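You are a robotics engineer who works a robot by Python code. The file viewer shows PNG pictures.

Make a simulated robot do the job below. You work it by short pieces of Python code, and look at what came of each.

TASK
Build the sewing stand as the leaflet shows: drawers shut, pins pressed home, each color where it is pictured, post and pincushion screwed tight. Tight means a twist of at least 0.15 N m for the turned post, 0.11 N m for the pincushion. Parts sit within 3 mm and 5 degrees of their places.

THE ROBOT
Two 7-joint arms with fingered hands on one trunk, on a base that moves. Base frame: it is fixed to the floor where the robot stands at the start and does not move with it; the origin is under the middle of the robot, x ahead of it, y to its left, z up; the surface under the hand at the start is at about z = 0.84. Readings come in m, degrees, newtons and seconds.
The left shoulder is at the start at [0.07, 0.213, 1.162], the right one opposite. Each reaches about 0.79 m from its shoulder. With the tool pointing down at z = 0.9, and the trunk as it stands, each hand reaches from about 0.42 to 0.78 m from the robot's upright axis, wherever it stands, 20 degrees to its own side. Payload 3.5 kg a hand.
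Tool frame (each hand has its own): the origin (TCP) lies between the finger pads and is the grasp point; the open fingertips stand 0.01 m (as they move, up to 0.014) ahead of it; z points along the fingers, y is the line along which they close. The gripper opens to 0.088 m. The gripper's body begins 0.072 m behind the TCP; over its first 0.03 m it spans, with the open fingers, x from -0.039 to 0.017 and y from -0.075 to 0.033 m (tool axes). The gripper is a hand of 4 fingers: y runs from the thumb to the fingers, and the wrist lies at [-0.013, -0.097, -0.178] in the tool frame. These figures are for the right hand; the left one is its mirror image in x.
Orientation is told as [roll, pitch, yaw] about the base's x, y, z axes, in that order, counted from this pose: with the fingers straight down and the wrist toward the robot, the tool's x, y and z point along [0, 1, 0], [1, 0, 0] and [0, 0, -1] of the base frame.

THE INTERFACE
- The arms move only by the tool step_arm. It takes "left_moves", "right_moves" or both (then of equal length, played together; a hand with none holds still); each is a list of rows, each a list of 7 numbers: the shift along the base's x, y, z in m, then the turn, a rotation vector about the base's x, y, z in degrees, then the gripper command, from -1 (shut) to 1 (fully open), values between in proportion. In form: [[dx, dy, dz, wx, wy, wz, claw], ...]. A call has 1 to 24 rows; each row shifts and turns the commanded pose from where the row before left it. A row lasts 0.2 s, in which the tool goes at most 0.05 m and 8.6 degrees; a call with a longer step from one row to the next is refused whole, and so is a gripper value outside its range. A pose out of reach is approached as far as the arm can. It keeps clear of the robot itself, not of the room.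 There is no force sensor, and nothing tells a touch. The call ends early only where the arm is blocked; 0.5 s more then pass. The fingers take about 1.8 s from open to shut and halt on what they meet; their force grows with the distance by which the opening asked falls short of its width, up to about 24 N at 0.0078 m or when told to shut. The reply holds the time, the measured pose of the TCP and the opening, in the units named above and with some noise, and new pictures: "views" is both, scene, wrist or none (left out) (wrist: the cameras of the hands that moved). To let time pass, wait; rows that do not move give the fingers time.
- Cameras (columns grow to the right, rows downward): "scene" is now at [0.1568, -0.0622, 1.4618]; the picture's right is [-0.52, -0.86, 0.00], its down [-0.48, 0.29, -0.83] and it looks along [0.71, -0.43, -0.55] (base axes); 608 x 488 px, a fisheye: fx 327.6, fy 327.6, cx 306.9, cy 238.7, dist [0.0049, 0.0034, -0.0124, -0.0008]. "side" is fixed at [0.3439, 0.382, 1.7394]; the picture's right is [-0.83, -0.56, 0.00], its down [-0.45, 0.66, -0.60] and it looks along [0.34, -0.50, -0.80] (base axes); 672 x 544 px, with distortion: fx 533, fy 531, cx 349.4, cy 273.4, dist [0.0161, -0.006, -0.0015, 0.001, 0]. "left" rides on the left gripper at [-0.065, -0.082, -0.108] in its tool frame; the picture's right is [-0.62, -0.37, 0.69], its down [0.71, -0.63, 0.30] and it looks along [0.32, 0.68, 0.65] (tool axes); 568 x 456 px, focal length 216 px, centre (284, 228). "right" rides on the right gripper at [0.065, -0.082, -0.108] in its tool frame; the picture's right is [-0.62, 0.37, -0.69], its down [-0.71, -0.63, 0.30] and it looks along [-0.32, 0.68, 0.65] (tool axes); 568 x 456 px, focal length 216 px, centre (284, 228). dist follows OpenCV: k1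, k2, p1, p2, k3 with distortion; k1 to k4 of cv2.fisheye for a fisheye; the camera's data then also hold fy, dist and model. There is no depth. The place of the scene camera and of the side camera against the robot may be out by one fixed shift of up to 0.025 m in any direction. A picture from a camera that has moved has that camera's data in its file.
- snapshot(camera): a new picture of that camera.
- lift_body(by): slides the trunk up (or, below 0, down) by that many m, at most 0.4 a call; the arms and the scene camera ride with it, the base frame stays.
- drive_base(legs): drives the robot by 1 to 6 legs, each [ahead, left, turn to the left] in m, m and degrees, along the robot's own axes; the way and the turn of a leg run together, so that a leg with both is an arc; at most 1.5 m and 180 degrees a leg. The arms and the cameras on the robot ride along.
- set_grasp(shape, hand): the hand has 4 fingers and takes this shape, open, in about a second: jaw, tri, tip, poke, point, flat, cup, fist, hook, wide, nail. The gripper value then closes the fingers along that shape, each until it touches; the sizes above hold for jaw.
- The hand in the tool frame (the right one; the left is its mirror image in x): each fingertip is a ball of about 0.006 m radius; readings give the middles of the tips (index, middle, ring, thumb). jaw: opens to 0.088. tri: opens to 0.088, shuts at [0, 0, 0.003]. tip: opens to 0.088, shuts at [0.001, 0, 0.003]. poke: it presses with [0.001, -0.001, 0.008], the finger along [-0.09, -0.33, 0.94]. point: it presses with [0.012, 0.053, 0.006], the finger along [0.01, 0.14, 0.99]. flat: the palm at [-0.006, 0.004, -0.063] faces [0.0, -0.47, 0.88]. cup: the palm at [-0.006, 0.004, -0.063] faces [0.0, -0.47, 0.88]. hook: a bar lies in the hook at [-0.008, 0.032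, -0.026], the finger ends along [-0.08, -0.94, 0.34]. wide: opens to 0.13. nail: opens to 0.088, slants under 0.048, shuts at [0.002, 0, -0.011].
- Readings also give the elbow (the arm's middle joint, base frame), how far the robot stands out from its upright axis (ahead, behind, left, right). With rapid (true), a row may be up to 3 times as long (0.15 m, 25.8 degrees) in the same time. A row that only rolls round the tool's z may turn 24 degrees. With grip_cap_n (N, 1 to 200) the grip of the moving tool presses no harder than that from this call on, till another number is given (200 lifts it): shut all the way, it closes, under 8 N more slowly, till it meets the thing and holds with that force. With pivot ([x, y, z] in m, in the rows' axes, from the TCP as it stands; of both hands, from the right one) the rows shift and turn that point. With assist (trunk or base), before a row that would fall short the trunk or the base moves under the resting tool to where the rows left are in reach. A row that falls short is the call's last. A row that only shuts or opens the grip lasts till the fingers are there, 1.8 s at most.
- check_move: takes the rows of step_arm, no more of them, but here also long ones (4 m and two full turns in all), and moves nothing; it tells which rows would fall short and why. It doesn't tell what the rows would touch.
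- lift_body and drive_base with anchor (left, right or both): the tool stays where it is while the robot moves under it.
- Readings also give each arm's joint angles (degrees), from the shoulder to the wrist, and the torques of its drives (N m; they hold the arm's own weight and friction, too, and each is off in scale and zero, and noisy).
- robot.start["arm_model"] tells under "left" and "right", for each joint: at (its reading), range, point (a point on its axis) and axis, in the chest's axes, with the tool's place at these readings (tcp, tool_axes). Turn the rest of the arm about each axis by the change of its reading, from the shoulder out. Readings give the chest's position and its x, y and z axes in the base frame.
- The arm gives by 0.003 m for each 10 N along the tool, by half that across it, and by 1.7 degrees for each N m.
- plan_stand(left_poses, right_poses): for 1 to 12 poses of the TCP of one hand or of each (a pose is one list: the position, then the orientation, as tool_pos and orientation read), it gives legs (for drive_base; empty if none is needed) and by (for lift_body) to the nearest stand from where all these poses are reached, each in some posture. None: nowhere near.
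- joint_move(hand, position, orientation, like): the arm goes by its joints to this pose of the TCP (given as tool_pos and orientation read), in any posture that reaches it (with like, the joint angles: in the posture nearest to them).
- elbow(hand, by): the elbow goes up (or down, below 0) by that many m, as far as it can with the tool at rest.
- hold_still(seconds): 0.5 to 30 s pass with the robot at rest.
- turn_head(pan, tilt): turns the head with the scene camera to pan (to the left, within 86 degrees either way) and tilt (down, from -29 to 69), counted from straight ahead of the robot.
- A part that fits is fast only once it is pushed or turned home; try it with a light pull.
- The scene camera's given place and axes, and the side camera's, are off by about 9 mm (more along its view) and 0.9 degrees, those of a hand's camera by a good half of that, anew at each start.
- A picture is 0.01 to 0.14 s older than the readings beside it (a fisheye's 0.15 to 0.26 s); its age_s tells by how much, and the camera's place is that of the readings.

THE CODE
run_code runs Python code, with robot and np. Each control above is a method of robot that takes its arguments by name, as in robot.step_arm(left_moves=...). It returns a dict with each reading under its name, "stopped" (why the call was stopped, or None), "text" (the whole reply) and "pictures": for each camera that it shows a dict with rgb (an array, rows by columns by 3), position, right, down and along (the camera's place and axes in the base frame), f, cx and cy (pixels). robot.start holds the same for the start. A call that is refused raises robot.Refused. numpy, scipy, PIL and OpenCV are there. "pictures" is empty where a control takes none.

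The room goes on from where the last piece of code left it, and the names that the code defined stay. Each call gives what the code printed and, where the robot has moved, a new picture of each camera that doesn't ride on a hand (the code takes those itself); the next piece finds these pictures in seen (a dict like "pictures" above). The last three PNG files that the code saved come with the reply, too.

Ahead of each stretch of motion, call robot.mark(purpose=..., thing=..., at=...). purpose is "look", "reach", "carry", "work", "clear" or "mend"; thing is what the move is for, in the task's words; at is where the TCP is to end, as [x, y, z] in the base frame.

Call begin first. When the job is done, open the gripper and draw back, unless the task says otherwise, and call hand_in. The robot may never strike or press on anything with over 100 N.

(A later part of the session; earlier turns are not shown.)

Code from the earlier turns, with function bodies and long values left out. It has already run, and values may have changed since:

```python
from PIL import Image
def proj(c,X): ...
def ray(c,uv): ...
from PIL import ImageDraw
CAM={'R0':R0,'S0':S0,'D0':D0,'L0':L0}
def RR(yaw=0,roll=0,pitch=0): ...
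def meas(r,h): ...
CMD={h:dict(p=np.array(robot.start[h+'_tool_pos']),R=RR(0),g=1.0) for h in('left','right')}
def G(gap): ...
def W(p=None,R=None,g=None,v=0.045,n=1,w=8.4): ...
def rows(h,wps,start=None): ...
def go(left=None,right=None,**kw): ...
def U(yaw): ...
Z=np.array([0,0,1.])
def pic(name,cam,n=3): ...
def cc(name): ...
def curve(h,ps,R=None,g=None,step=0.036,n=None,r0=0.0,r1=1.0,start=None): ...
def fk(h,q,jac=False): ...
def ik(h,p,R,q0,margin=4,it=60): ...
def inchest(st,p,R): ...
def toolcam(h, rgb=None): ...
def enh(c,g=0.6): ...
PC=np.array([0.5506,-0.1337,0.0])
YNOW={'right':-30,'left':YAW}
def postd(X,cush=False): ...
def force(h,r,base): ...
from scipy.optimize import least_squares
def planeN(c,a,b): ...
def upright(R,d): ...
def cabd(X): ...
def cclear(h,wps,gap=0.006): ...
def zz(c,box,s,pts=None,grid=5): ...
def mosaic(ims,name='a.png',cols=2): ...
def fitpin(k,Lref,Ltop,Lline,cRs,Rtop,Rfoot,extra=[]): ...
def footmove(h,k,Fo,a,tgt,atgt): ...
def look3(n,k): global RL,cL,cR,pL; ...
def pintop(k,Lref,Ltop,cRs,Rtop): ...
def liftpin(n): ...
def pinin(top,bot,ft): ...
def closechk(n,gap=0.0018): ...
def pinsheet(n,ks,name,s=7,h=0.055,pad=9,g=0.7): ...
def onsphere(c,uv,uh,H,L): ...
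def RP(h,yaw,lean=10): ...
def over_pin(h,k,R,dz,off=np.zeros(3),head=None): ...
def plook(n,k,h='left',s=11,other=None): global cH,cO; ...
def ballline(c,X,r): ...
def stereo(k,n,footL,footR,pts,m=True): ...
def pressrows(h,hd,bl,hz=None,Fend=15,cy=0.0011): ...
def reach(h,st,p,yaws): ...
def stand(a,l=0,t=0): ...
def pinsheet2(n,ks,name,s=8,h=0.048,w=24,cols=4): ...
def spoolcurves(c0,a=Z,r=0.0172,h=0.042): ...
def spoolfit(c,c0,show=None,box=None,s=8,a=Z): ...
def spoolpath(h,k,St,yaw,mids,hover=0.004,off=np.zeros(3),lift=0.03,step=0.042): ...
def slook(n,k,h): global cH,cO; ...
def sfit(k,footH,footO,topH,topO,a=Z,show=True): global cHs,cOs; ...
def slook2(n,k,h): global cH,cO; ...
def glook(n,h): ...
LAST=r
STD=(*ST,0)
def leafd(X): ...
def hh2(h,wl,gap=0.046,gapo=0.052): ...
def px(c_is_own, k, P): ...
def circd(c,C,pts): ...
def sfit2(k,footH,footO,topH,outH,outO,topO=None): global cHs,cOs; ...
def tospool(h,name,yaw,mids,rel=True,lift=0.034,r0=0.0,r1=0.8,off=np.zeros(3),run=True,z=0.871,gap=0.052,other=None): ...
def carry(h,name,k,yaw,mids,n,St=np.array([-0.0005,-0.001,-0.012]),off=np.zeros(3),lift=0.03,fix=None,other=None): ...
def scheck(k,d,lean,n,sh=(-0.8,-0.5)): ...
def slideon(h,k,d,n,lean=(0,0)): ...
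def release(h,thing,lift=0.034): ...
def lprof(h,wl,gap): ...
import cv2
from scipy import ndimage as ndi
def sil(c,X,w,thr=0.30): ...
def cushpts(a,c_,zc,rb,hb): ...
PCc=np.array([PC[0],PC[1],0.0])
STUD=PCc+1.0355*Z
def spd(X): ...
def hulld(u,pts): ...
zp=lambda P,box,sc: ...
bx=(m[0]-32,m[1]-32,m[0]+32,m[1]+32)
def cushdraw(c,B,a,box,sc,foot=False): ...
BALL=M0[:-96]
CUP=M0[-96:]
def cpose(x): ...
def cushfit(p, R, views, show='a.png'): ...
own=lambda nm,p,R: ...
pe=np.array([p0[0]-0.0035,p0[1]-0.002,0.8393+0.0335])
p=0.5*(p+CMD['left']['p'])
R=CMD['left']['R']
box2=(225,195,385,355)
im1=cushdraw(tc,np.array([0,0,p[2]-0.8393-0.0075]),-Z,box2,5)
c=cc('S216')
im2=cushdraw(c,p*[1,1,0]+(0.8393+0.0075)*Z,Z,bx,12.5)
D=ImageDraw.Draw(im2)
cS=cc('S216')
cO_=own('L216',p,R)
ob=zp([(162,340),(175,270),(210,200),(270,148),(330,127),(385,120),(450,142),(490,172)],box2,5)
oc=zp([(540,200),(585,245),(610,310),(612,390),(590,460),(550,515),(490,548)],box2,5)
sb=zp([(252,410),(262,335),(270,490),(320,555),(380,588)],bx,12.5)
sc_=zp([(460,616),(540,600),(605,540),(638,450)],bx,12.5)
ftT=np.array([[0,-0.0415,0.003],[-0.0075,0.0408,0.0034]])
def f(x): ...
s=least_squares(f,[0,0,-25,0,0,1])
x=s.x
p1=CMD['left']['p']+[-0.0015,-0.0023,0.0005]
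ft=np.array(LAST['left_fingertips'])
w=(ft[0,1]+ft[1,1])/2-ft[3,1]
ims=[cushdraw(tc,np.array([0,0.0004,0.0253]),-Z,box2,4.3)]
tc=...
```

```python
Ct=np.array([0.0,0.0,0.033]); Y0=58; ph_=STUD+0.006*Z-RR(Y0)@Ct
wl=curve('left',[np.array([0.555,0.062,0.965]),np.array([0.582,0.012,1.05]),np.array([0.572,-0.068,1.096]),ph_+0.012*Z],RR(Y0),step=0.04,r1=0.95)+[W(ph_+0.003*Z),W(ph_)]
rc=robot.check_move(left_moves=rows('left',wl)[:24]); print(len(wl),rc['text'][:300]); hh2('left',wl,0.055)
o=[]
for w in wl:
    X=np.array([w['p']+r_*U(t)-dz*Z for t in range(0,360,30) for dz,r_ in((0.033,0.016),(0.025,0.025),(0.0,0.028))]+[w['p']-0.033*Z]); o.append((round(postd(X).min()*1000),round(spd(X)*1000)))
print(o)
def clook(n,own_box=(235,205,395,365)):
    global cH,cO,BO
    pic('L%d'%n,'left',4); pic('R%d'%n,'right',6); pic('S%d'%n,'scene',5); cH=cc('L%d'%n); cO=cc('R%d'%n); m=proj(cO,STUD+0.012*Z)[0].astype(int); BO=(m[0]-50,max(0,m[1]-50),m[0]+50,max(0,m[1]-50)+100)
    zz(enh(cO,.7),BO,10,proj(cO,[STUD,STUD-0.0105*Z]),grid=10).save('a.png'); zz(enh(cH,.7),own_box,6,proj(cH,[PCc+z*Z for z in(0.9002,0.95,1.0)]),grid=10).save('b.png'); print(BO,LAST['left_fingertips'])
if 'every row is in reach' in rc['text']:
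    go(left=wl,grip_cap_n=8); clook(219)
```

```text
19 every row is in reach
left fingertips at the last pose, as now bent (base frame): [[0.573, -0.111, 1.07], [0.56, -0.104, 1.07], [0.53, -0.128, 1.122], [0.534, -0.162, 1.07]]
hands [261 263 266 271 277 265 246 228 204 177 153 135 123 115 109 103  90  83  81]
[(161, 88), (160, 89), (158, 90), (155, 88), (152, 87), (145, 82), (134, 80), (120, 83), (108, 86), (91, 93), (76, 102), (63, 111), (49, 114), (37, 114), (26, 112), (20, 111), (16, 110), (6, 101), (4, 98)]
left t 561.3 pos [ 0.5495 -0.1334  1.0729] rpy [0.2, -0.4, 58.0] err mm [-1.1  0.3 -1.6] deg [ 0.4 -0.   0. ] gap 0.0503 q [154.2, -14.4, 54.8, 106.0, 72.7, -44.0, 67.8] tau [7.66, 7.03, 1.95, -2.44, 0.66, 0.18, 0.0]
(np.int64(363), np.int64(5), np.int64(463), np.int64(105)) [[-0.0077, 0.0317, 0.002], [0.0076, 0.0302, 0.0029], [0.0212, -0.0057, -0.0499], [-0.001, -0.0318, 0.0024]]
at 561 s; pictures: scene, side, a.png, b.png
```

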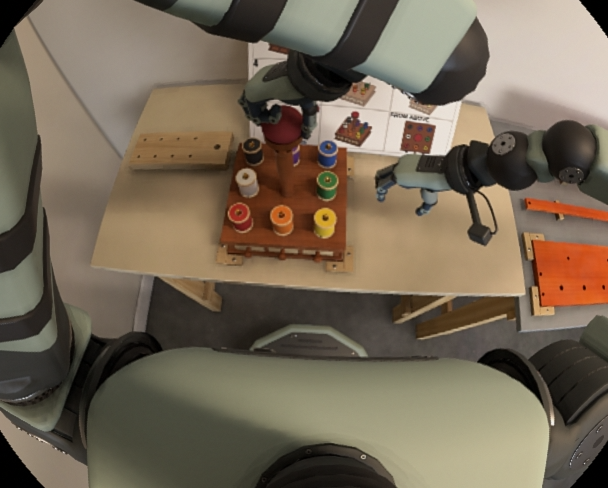

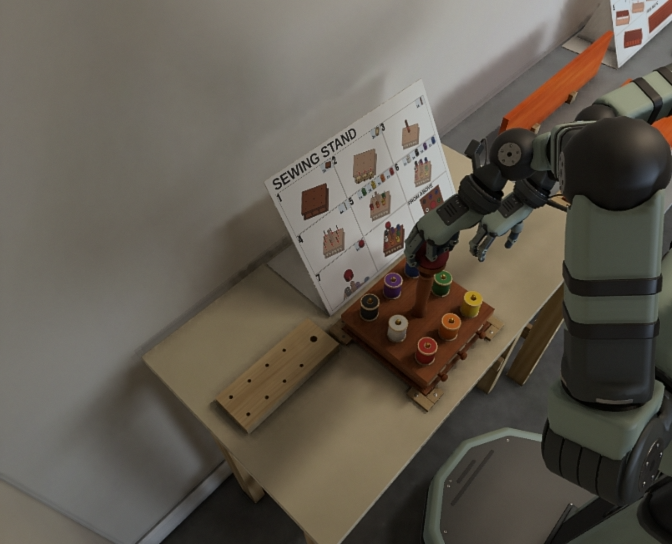

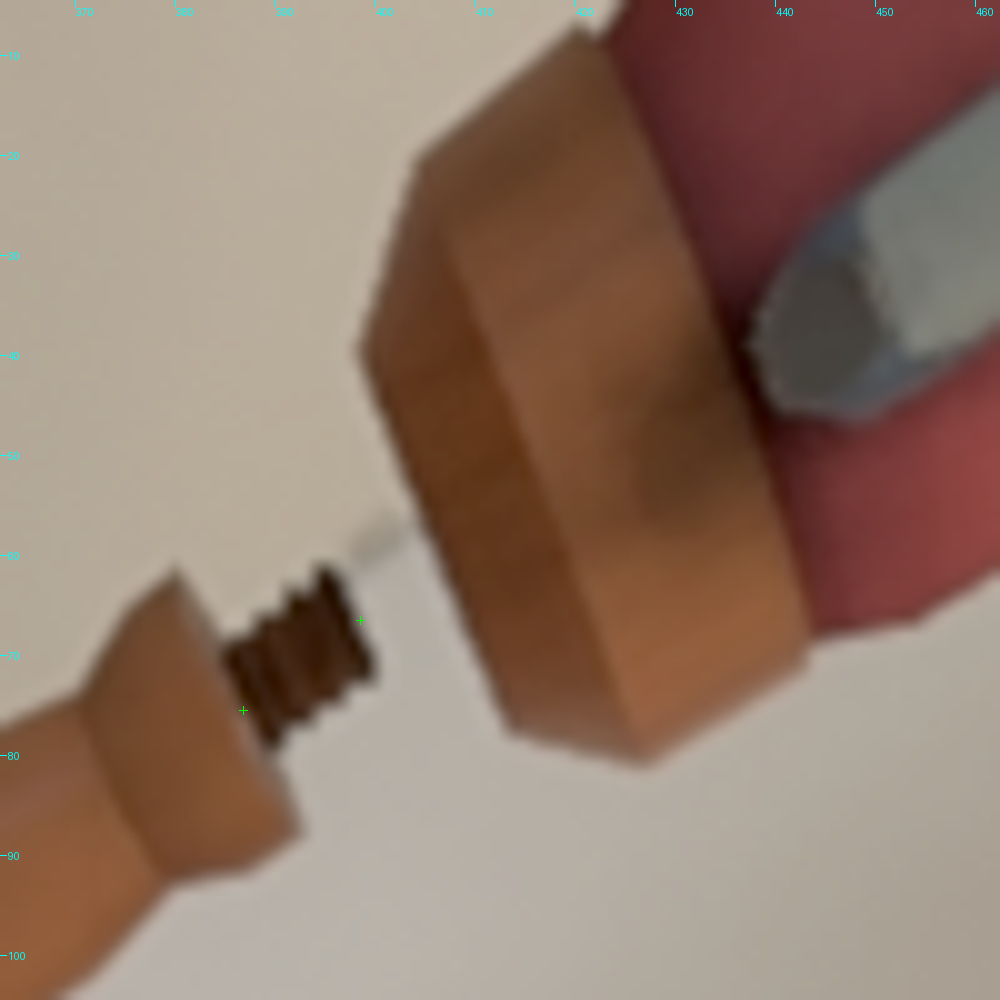

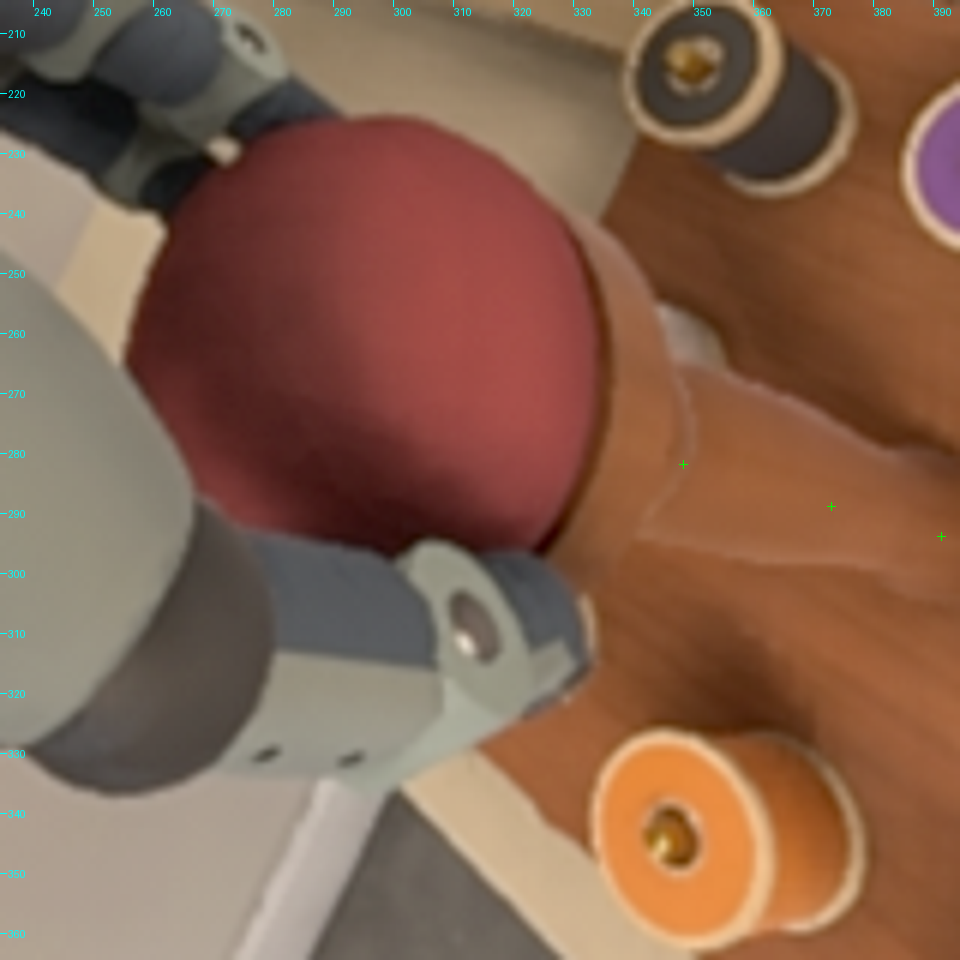

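```python
def planept(c,uv,X0=None):
    X0=PCc if X0 is None else X0; n=(X0-c['position'])*[1,1,0]; n/=np.linalg.norm(n); d=ray(c,uv); X=c['position']+d*((X0-c['position'])@n)/(d@n); l=np.array([-n[1],n[0],0]); return np.array([(X-X0)@l,X[2]])*1000,l
def side(pairs,c=None,bx_=None,sc=10):
    c=c or cO; bx_=bx_ or BO; out={}
    for k,P in pairs.items():
        a,b=[planept(c,u)[0] for u in zp(P,bx_,sc)]; m=(a+b)/2; out[k]=m; print(k,'left',round(m[0],2),'z',round(m[1],2),'width',round(np.linalg.norm(a-b),1),'tilt',round(np.degrees(np.arctan2(a[1]-b[1],a[0]-b[0])),1))
    print('left is',np.round(planept(c,(400,60))[1],2)); return out
o=side(dict(foot=[(355,350),(510,737)],cup=[(415,160),(648,772)],rim=[(580,22),(812,662)],stud=[(327,562),(378,682)],studbase=[(220,645),(275,757)],collar=[(177,562),(305,832)],neck=[(75,692),(172,890)]))
c=cc('S219'); m=proj(c,STUD)[0].astype(int); BS=(m[0]-40,m[1]-45,m[0]+40,m[1]+55); zz(enh(c,.55),BS,10,proj(c,[PCc+z*Z for z in(0.9002,0.95,1.0,1.05,1.0725)]),grid=10).save('a.png'); print(BS)
pic('D219','side',6); c=cc('D219'); m=proj(c,STUD)[0].astype(int); BD=(m[0]-35,m[1]-35,m[0]+35,m[1]+55); zz(enh(c,.55),BD,11,proj(c,[PCc+z*Z for z in(0.9002,0.95,1.0,1.05,1.0725)]),grid=10).save('b.png'); print(BD)
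```

```text
foot left 1.11 z 1042.14 width 33.8 tilt 1.8
cup left 0.62 z 1050.08 width 51.4 tilt 1.9
rim left 0.49 z 1062.27 width 50.9 tilt 1.5
stud left 0.31 z 1034.91 width 10.9 tilt 1.4
studbase left 0.37 z 1025.58 width 10.9 tilt -0.5
collar left 0.82 z 1025.27 width 26.1 tilt 0.2
neck left 0.6 z 1013.9 width 20.0 tilt 0.4
left is [-0.8  0.6  0. ]
(np.int64(242), np.int64(97), np.int64(322), np.int64(197))
(np.int64(393), np.int64(232), np.int64(463), np.int64(322))
at 561 s; pictures: a.png, b.png
```

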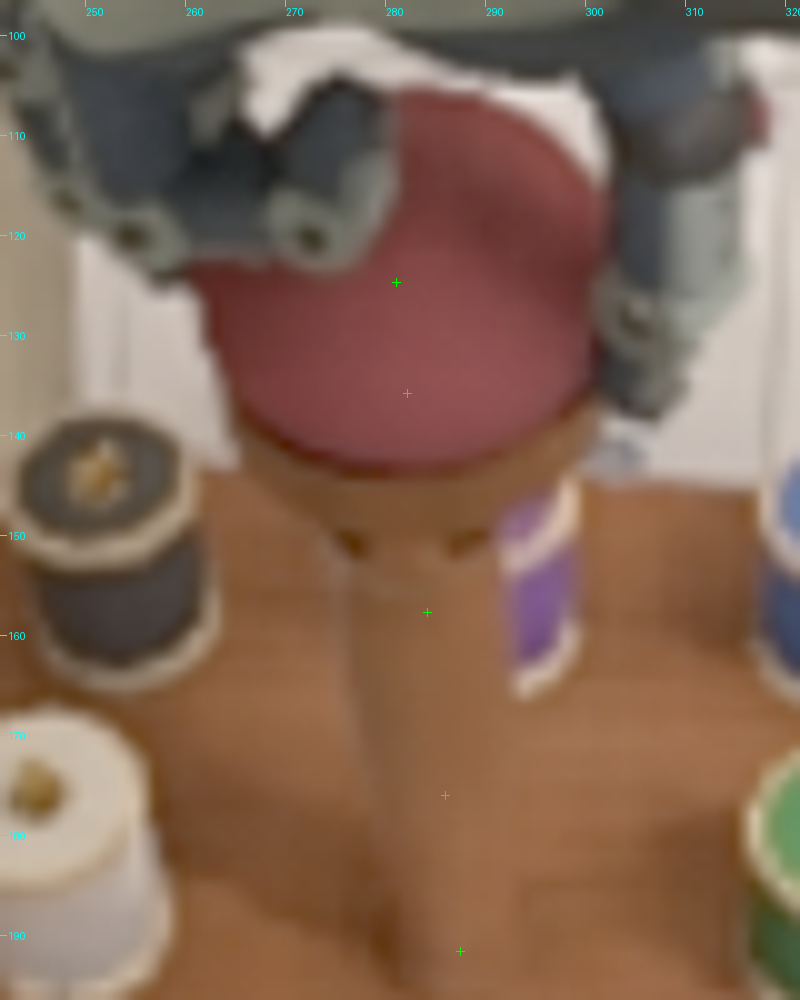

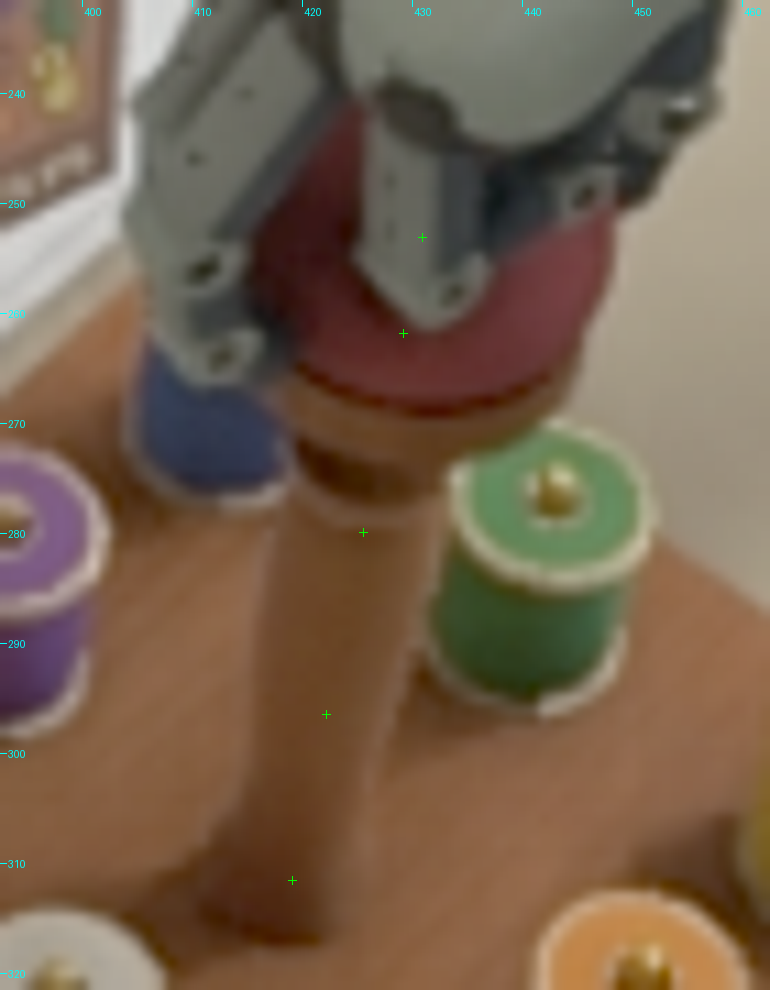

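```python
def latprof(c,z,half,n=161):
    nn=(PCc-c['position'])*[1,1,0]; nn/=np.linalg.norm(nn); l=np.array([-nn[1],nn[0],0]); s=np.linspace(-half,half,n); return s,l,proj(c,PCc+z*Z+s[:,None]*l)
def unwrap(c,z0,z1,half,res=0.0002):
    zs=np.arange(z1,z0,-res); nn=(PCc-c['position'])*[1,1,0]; nn/=np.linalg.norm(nn); l=np.array([-nn[1],nn[0],0]); s=np.arange(half,-half-1e-9,-res)
    u=proj(c,(PCc+zs[:,None,None]*Z+s[None,:,None]*l).reshape(-1,3)).reshape(len(zs),len(s),2).astype(np.float32)
    im=Image.fromarray(cv2.remap(enh(c,.6)['rgb'],u[...,0],u[...,1],cv2.INTER_CUBIC)); D=ImageDraw.Draw(im); W_=im.size[0]
    for mm in range(-30,31,5):
        X=(half-mm*1e-3)/res; 
        for Y in range(0,len(zs),50): D.line([(X,Y),(X,Y+(14 if mm else 30))],fill=(0,255,255) if mm%10==0 else (255,255,0))
    return im,l
ims=[]
for nm in('S219','D219','L219','R219'):
    im,l=unwrap(cc(nm),0.93,1.11,0.036); ims.append(im); print(nm,'left is',np.round(l,2))
M=Image.new('RGB',(sum(i.size[0]+4 for i in ims),ims[0].size[1]))
for i,im in enumerate(ims): M.paste(im,(i*(im.size[0]+4),0))
M.save('a.png')
```

```text
S219 left is [-0.03  1.    0.  ]
D219 left is [0.94 0.35 0.  ]
L219 left is [-0.99 -0.1   0.  ]
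R219 left is [-0.8  0.6  0. ]
at 561 s; pictures: a.png
```

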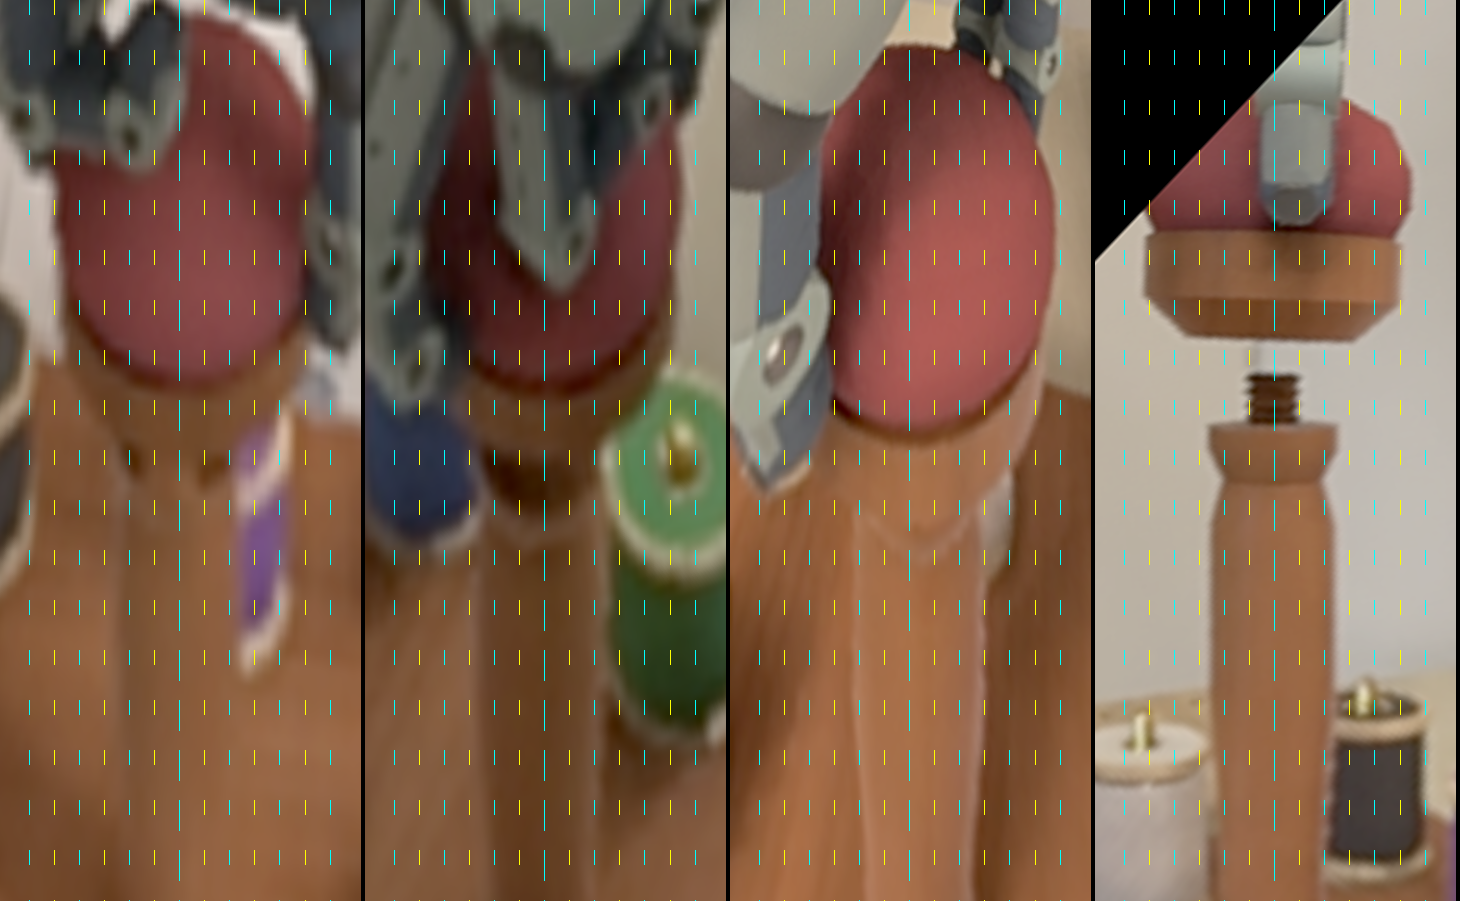

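```python
p0=CMD['left']['p'].copy(); cxy=np.array([0.0014,0.0015,0]); bL=np.array(LAST['left_joint torques'])
robot.mark(purpose='work',thing='pincushion',at=[float(v) for v in p0+cxy-0.017*Z])
go(left=[W(p0+cxy-0.003*Z),W(p0+cxy-0.0065*Z),W(p0+cxy-0.0095*Z)],grip_cap_n=8); force('left',LAST,bL)
def ulook(n,cams=('S','L','R'),z0=0.995,z1=1.10,res=0.00015):
    ims=[]
    for a in cams:
        nm=a+str(n); pic(nm,dict(S='scene',D='side',L='left',R='right')[a],5); im,l=unwrap(cc(nm),z0,z1,0.036,res); D=ImageDraw.Draw(im); D.text((5,5),nm+' left '+str(np.round(l[:2],2)),fill=(0,255,0))
        if a=='R':
            for z in np.arange(1.02,1.08,0.005): Y=(z1-z)/res; D.line([(0,Y),(60,Y)],fill=(0,0,255)); D.text((62,Y-5),'%.0f'%(z*1000),fill=(0,0,255))
        ims.append(im)
    M=Image.new('RGB',(sum(i.size[0]+4 for i in ims),ims[0].size[1]))
    for i,im in enumerate(ims): M.paste(im,(i*(im.size[0]+4),0))
    M.save('a.png'); print(LAST['left_fingertips'])
ulook(220)
```

```text
left t 562.4 pos [ 0.5507 -0.133   1.0645] rpy [0.2, -0.4, 58.0] err mm [-1.3 -0.8 -0.5] deg [ 0.4 -0.   0. ] gap 0.0503 q [153.0, -14.3, 54.5, 106.6, 72.2, -42.7, 68.9] tau [7.51, 6.06, 1.92, -2.57, 0.64, 0.12, -0.09]
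F [-0.5  0.1 -0.4] res [-0.   1.8  0.3  0.7 -0.2 -0.6  1.8]
[[-0.0077, 0.0317, 0.002], [0.0076, 0.0302, 0.0029], [0.0212, -0.0057, -0.0499], [-0.001, -0.0318, 0.0024]]
at 562 s; pictures: scene, side, a.png
```

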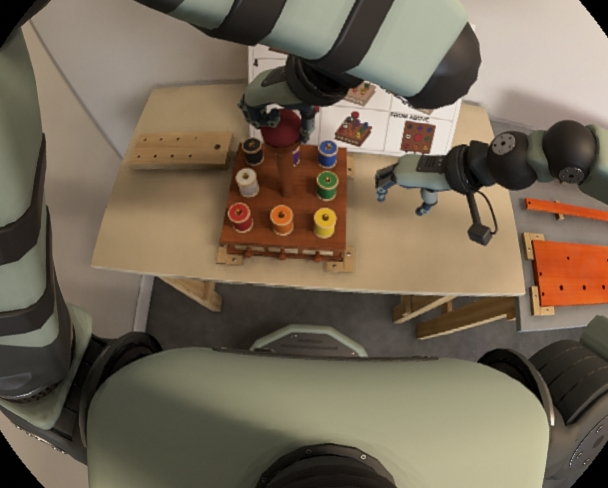

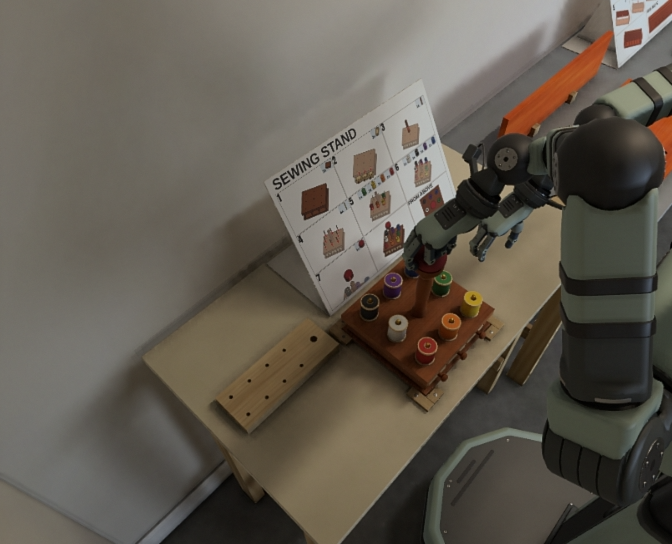

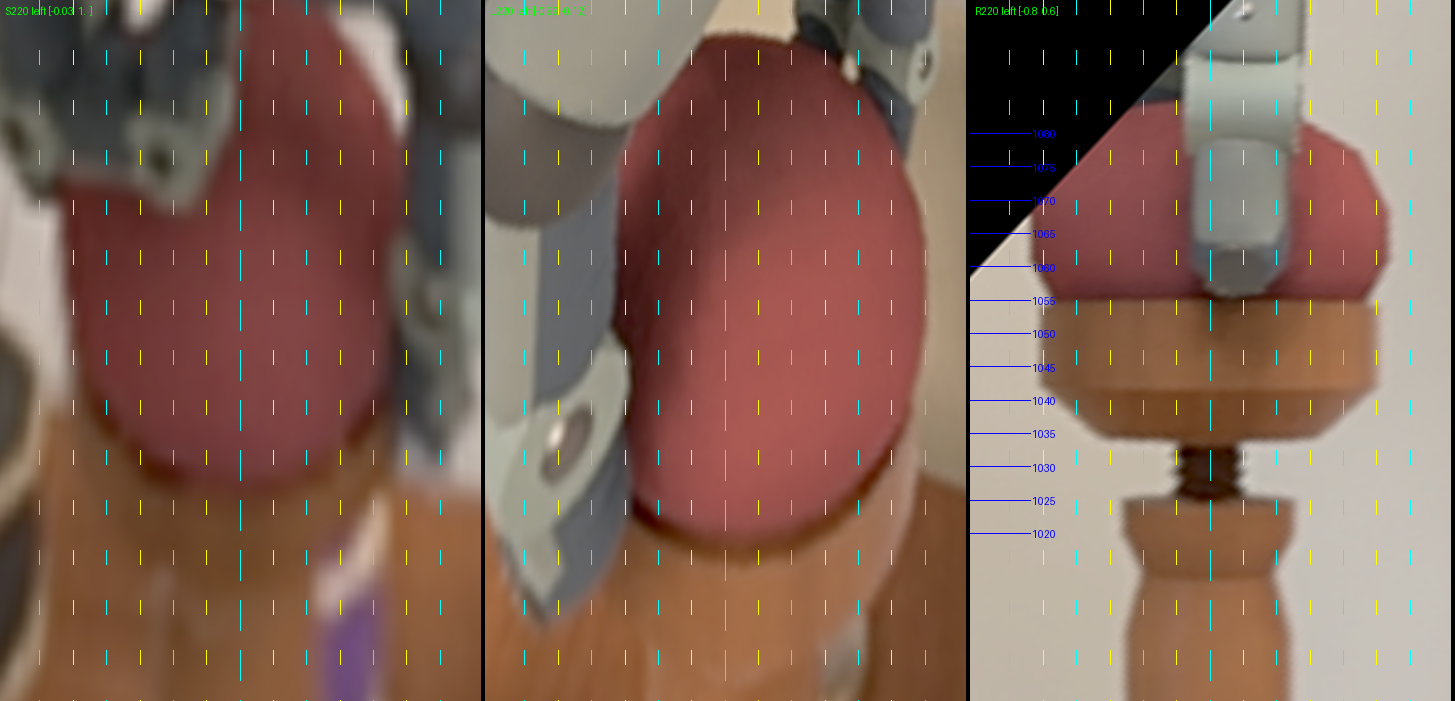

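```python
AX=np.array([PC[0],PC[1]+0.0003,0]); p0=CMD['left']['p'].copy(); n=12; YA,YB=58,-212
c0=(p0-AX)*[1,1,0]
wl=[W(AX+c0*max(0,1-(i+1)/5)+(p0[2]-0.0005*min(1,(i+1)/2)-0.00225*(i+1)/n)*Z,RR(YA+(YB-YA)*(i+1)/n),w=24) for i in range(n)]
print(rows('left',wl)[0]); rc=robot.check_move(left_moves=rows('left',wl)); print(rc['text'][:900]); hh2('left',wl,0.072); lprof('left',wl,0.072)
q=np.array(LAST['left_joint angles'])
for w in wl:
    q,ok=ik('left',*inchest(STD,w['p'],w['R']),q); _,_,_,P=fk('left',q,True); print(ok,np.round(q).astype(int),'elbow',np.round(P[3],2),'wrist',np.round(P[5],2))
```

```text
[-0.00027999999999994696, -0.00023999999999999022, -0.0004375000000000906, -2.1304831922567909e-13, 1.7897817068496628e-13, -22.499999999999947, 0.12500000000000022]
every row is in reach
left fingertips at the last pose, as now bent (base frame): [[0.528, -0.111, 1.058], [0.521, -0.125, 1.058], [0.545, -0.155, 1.111], [0.579, -0.15, 1.058]]
hands [ 59  60  84 117 104  91  84  81  76  85 100  99]
leaflet [184, 179, 179, 173, 174, 183, 196, 182, 173, 170, 176, 166]
True [156  -8  57 117  65 -29  59] elbow [0.2  0.15 0.26] wrist [ 0.32 -0.    0.08]
True [157   1  57 126  57 -15  44] elbow [0.19 0.19 0.27] wrist [0.31 0.03 0.08]
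True [157  11  55 132  49  -4  22] elbow [0.2  0.25 0.26] wrist [0.31 0.07 0.08]
True [154  23  52 133  40  -1  -7] elbow [0.21 0.31 0.25] wrist [0.32 0.11 0.08]
True [150  32  50 130  31  -7 -36] elbow [0.21 0.35 0.22] wrist [0.34 0.13 0.08]
True [145  36  48 124  23 -20 -61] elbow [0.23 0.37 0.2 ] wrist [0.38 0.15 0.08]
True [141  34  47 115  19 -37 -82] elbow [0.24 0.36 0.19] wrist [0.42 0.15 0.08]
True [ 138   28   45  106   15  -53 -100] elbow [0.26 0.33 0.19] wrist [0.45 0.14 0.08]
True [ 137   19   42   97   12  -69 -118] elbow [0.28 0.29 0.2 ] wrist [0.48 0.11 0.08]
True [ 138    9   36   90    7  -82 -135] elbow [0.28 0.24 0.2 ] wrist [0.5  0.08 0.08]
True [ 140   -3   29   86   -2  -91 -151] elbow [0.28 0.19 0.21] wrist [0.5  0.04 0.08]
True [ 144  -14   21   85  -13  -94 -166] elbow [0.26 0.13 0.21] wrist [0.48 0.   0.08]
at 562 s; pictures: scene, side
```

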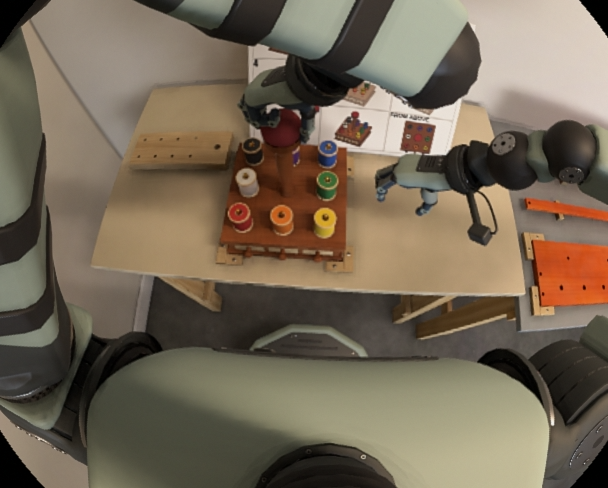

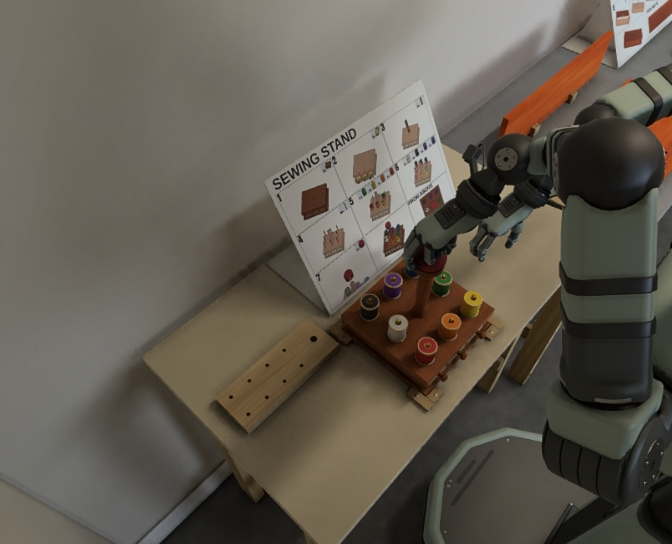

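```python
n=18
wl=[W(AX+c0*max(0,1-(i+1)/7)+(p0[2]-0.0005*min(1,(i+1)/2)-0.00225*(i+1)/n)*Z,RR(YA+(YB-YA)*(i+1)/n),w=24) for i in range(n)]
go(left=wl,grip_cap_n=8); YNOW['left']=YB; ulook(221)
```

```text
left t 566.5 pos [ 0.5512 -0.1347  1.0614] rpy [-0.2, -0.4, 147.9] err mm [ 0.6 -1.3 -0.9] deg [ 0.4  0.2 -0.1] gap 0.0497 q [143.3, -13.3, 18.8, 84.7, -24.9, -94.1, -155.4] tau [11.3, 5.14, 1.01, -4.1, -0.04, -0.48, -0.07]
[[-0.0065, 0.0314, 0.0028], [0.0081, 0.0308, 0.0043], [0.0212, -0.0053, -0.0484], [-0.0001, -0.0319, 0.0029]]
at 566 s; pictures: scene, side, a.png
```

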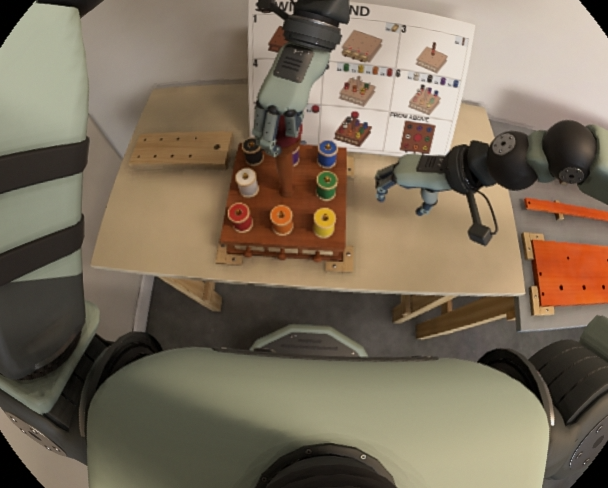

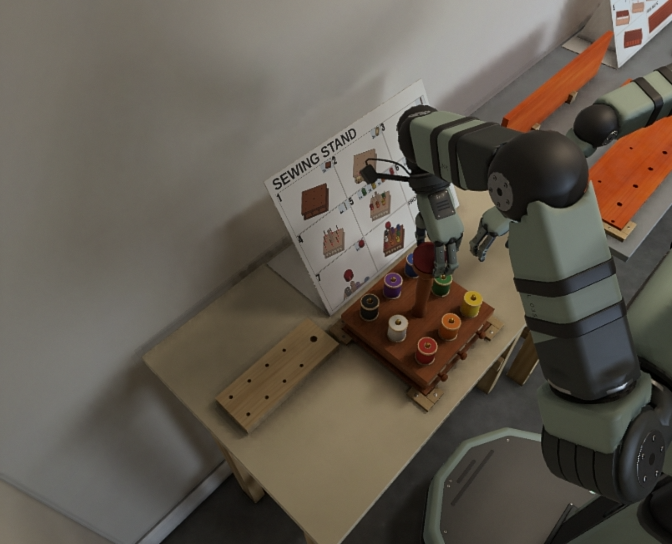

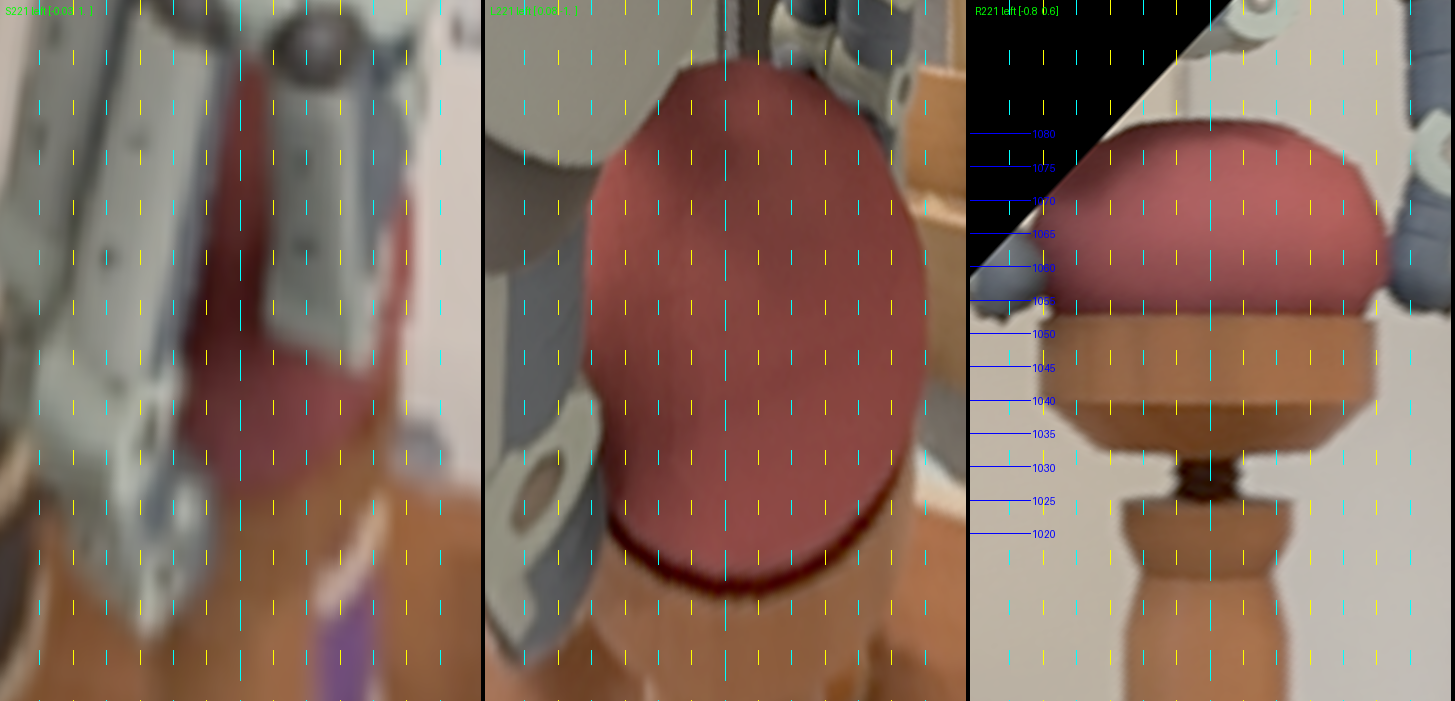

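```python
def stroke2(ya,yb,dz,gc=0.0495,go_=0.069,cap=8,up=0.0):
    p0=CMD['left']['p'].copy(); y0=YNOW['left']; nb=int(np.ceil(abs(ya-y0)/23.5)); nf=int(np.ceil(abs(yb-ya)/23.5))
    back=[W(g=G(go_))]+[W(p0+up*(i+1)/nb*Z,RR(y0+(ya-y0)*(i+1)/nb),w=24) for i in range(nb)]
    fwd=[W(g=G(gc))]+[W(p0+up*Z-dz*(i+1)/nf*Z,RR(ya+(yb-ya)*(i+1)/nf),w=24) for i in range(nf)]
    return back,fwd
back,fwd=stroke2(64,-216,0.00233,up=0.001)
rc=robot.check_move(left_moves=rows('left',[dict(w,w=170) for w in back[3::3]+[back[-1]]+fwd[1:]])); print(rc['text'][:300])
if 'every row is in reach' in rc['text']:
    go(left=back+fwd[:1],grip_cap_n=8); print(LAST['left_fingertips']); pic('R222','right',3)
    go(left=fwd[1:],grip_cap_n=8); YNOW['left']=-216; ulook(223,('L','R')); unwrap(cc('R222'),0.995,1.10,0.036,0.00015)[0].save('b.png')
```

```text
every row is in reach
left fingertips at the last pose, as now bent (base frame): [[0.529, -0.11, 1.057], [0.521, -0.122, 1.056], [0.543, -0.154, 1.108], [0.577, -0.153, 1.058]]
left t 571.8 pos [ 0.5516 -0.1345  1.0618] rpy [0.2, -0.1, 64.3] err mm [ 1.  -1.1 -1.4] deg [0.2 0.1 0.3] gap 0.0497 q [152.1, -16.4, 52.9, 103.5, 73.0, -46.8, 71.7] tau [8.55, 7.23, 1.98, -2.81, 0.79, 0.27, -0.08]
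[[-0.0072, 0.0313, 0.0031], [0.0072, 0.032, 0.0026], [0.0215, -0.0049, -0.05], [0.0003, -0.0311, 0.0034]]
left t 574.7 pos [ 0.5512 -0.1342  1.0603] rpy [-0.2, -0.2, 144.0] err mm [ 0.6 -0.8 -0.6] deg [ 0.3  0.  -0. ] gap 0.0506 q [143.8, -15.2, 16.7, 84.4, -28.8, -94.2, -156.9] tau [11.11, 5.29, 0.81, -4.18, -0.01, -0.35, -0.04]
[[-0.0077, 0.0319, 0.003], [0.0077, 0.0327, 0.0034], [0.0217, -0.0061, -0.051], [0.0007, -0.0315, 0.003]]
at 575 s; pictures: scene, side, a.png, b.png
```

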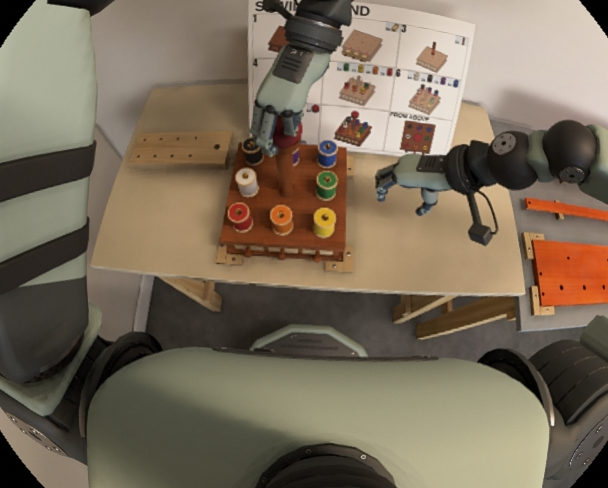

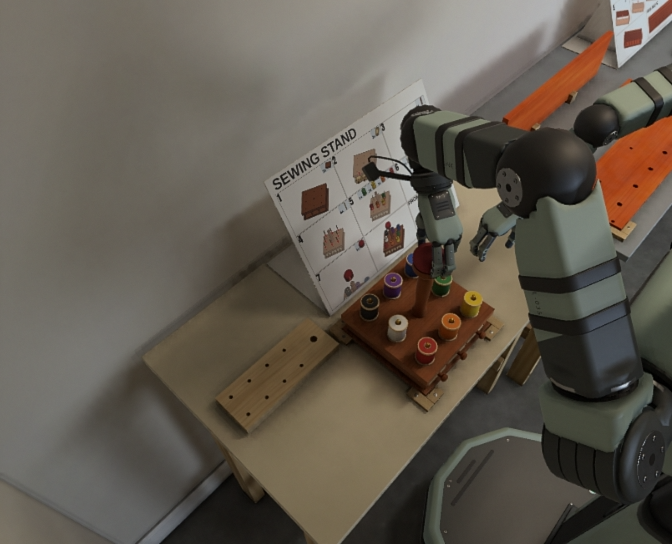

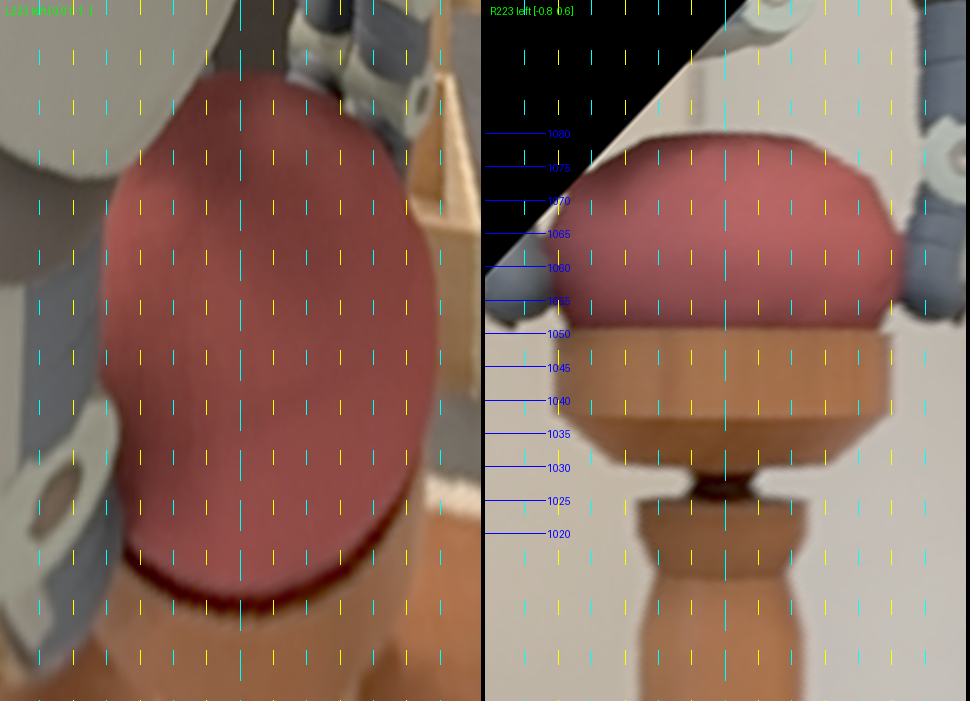

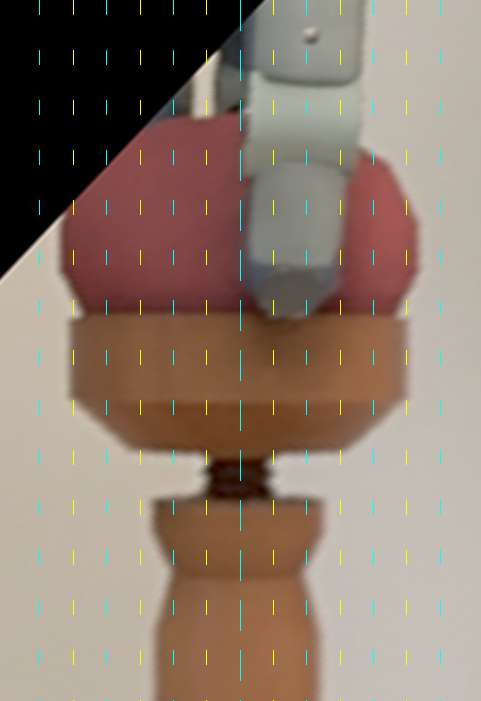

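```python
def levels(nm):
    c=cc(nm); out=[]
    nn=(PCc-c['position'])*[1,1,0]; nn/=np.linalg.norm(nn); l=np.array([-nn[1],nn[0],0]); zs=np.arange(1.015,1.06,0.00005); g=c['rgb'].astype(np.float32).mean(2)
    for s_ in(-0.0105,0.0105,-0.02,0.02):
        u=proj(c,PCc+zs[:,None]*Z+s_*l); v=ndi.map_coordinates(g,[u[:,1],u[:,0]],order=3); thr=(np.percentile(v,98)+np.percentile(v,20))/2; b=v>thr; e=np.nonzero(b[1:]!=b[:-1])[0]; out.append(np.round(zs[e]*1000,2).tolist())
    print(nm,out)
back,fwd=stroke2(64,-216,0.0021,gc=0.048)
go(left=back+fwd,grip_cap_n=8); YNOW['left']=-216; ulook(224,('L','R'))
for nm in('R220','R221','R222','R223','R224'): levels(nm)
```

```text
left t 583.2 pos [ 0.5513 -0.1351  1.0572] rpy [0.2, -0.5, 144.1] err mm [ 0.7 -1.7 -1.6] deg [0.1 0.5 0.1] gap 0.0492 q [143.4, -15.3, 16.9, 84.6, -28.5, -93.6, -157.0] tau [12.23, 5.29, 0.44, -3.97, -0.02, -0.55, 0.01]
[[-0.0082, 0.0313, 0.0047], [0.0069, 0.0315, 0.0027], [0.0215, -0.0034, -0.0529], [-0.0003, -0.0301, 0.0029]]
R220 [[1016.2, 1025.35, 1033.8], [1025.5, 1033.85], [1037.7], [1037.35]]
R221 [[1016.45, 1025.25, 1031.85], [1025.45, 1031.85], [1035.85], [1035.3]]
R222 [[1016.25, 1025.45, 1031.95], [1025.55, 1031.95], [1035.95], [1035.45]]
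R223 [[1016.5, 1025.25, 1029.75], [1025.55, 1029.8], [1034.05], [1033.4]]
R224 [[1016.4, 1025.45, 1027.85], [1025.45, 1027.85], [1032.0], [1031.55]]
at 583 s; pictures: scene, side, a.png
```

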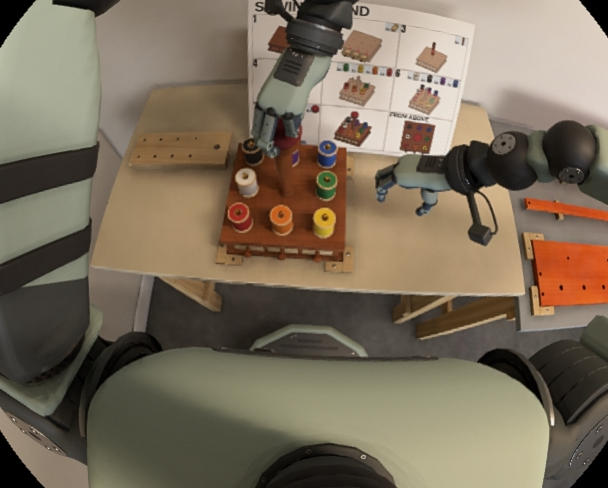

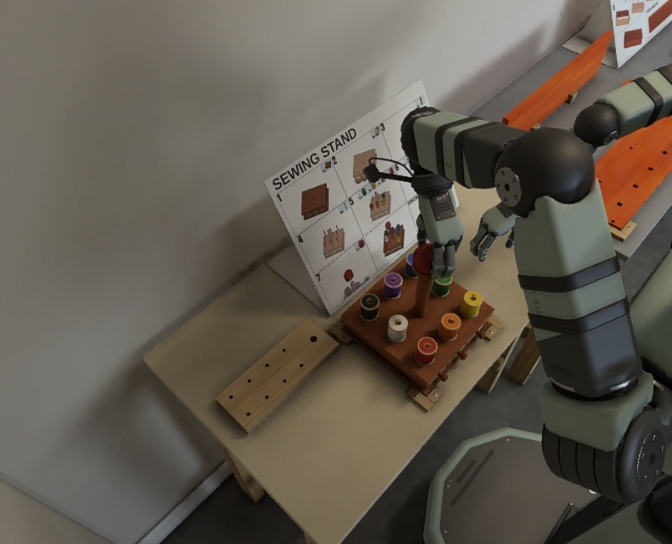

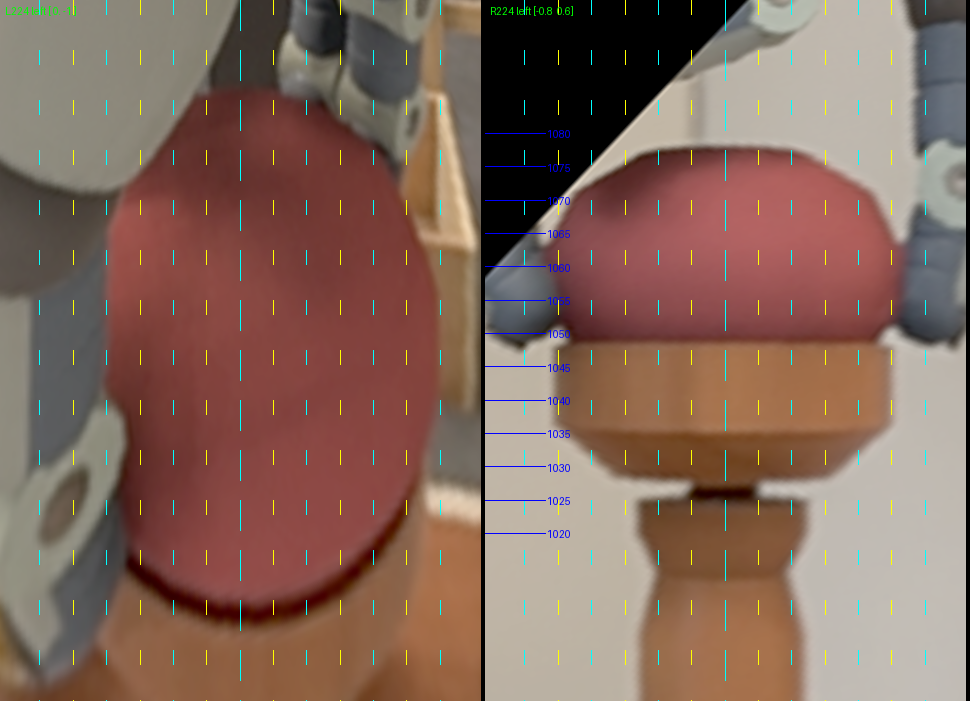

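```python
back,fwd=stroke2(64,-216,0.00195,gc=0.048,up=0.001)
go(left=back+fwd,grip_cap_n=8); YNOW['left']=-216; ulook(225,('L','R')); levels('R225')
```

```text
left t 591.4 pos [ 0.5511 -0.1358  1.0566] rpy [0.0, -0.5, 144.0] err mm [ 0.5 -2.4 -1.3] deg [ 0.3  0.4 -0. ] gap 0.0492 q [142.9, -15.4, 16.3, 84.1, -30.9, -93.8, -155.0] tau [12.44, 4.98, 0.03, -4.26, 0.04, -0.1, -0.05]
[[-0.0075, 0.0311, 0.0031], [0.0071, 0.0312, 0.0043], [0.0216, -0.0052, -0.053], [-0.0007, -0.0308, 0.0023]]
R225 [[1016.9, 1033.5, 1037.1, 1037.4, 1038.95, 1039.05, 1040.6, 1057.1], [1016.4, 1033.1, 1045.85, 1051.3], [1029.75], [1029.6]]
at 591 s; pictures: scene, side, a.png
```

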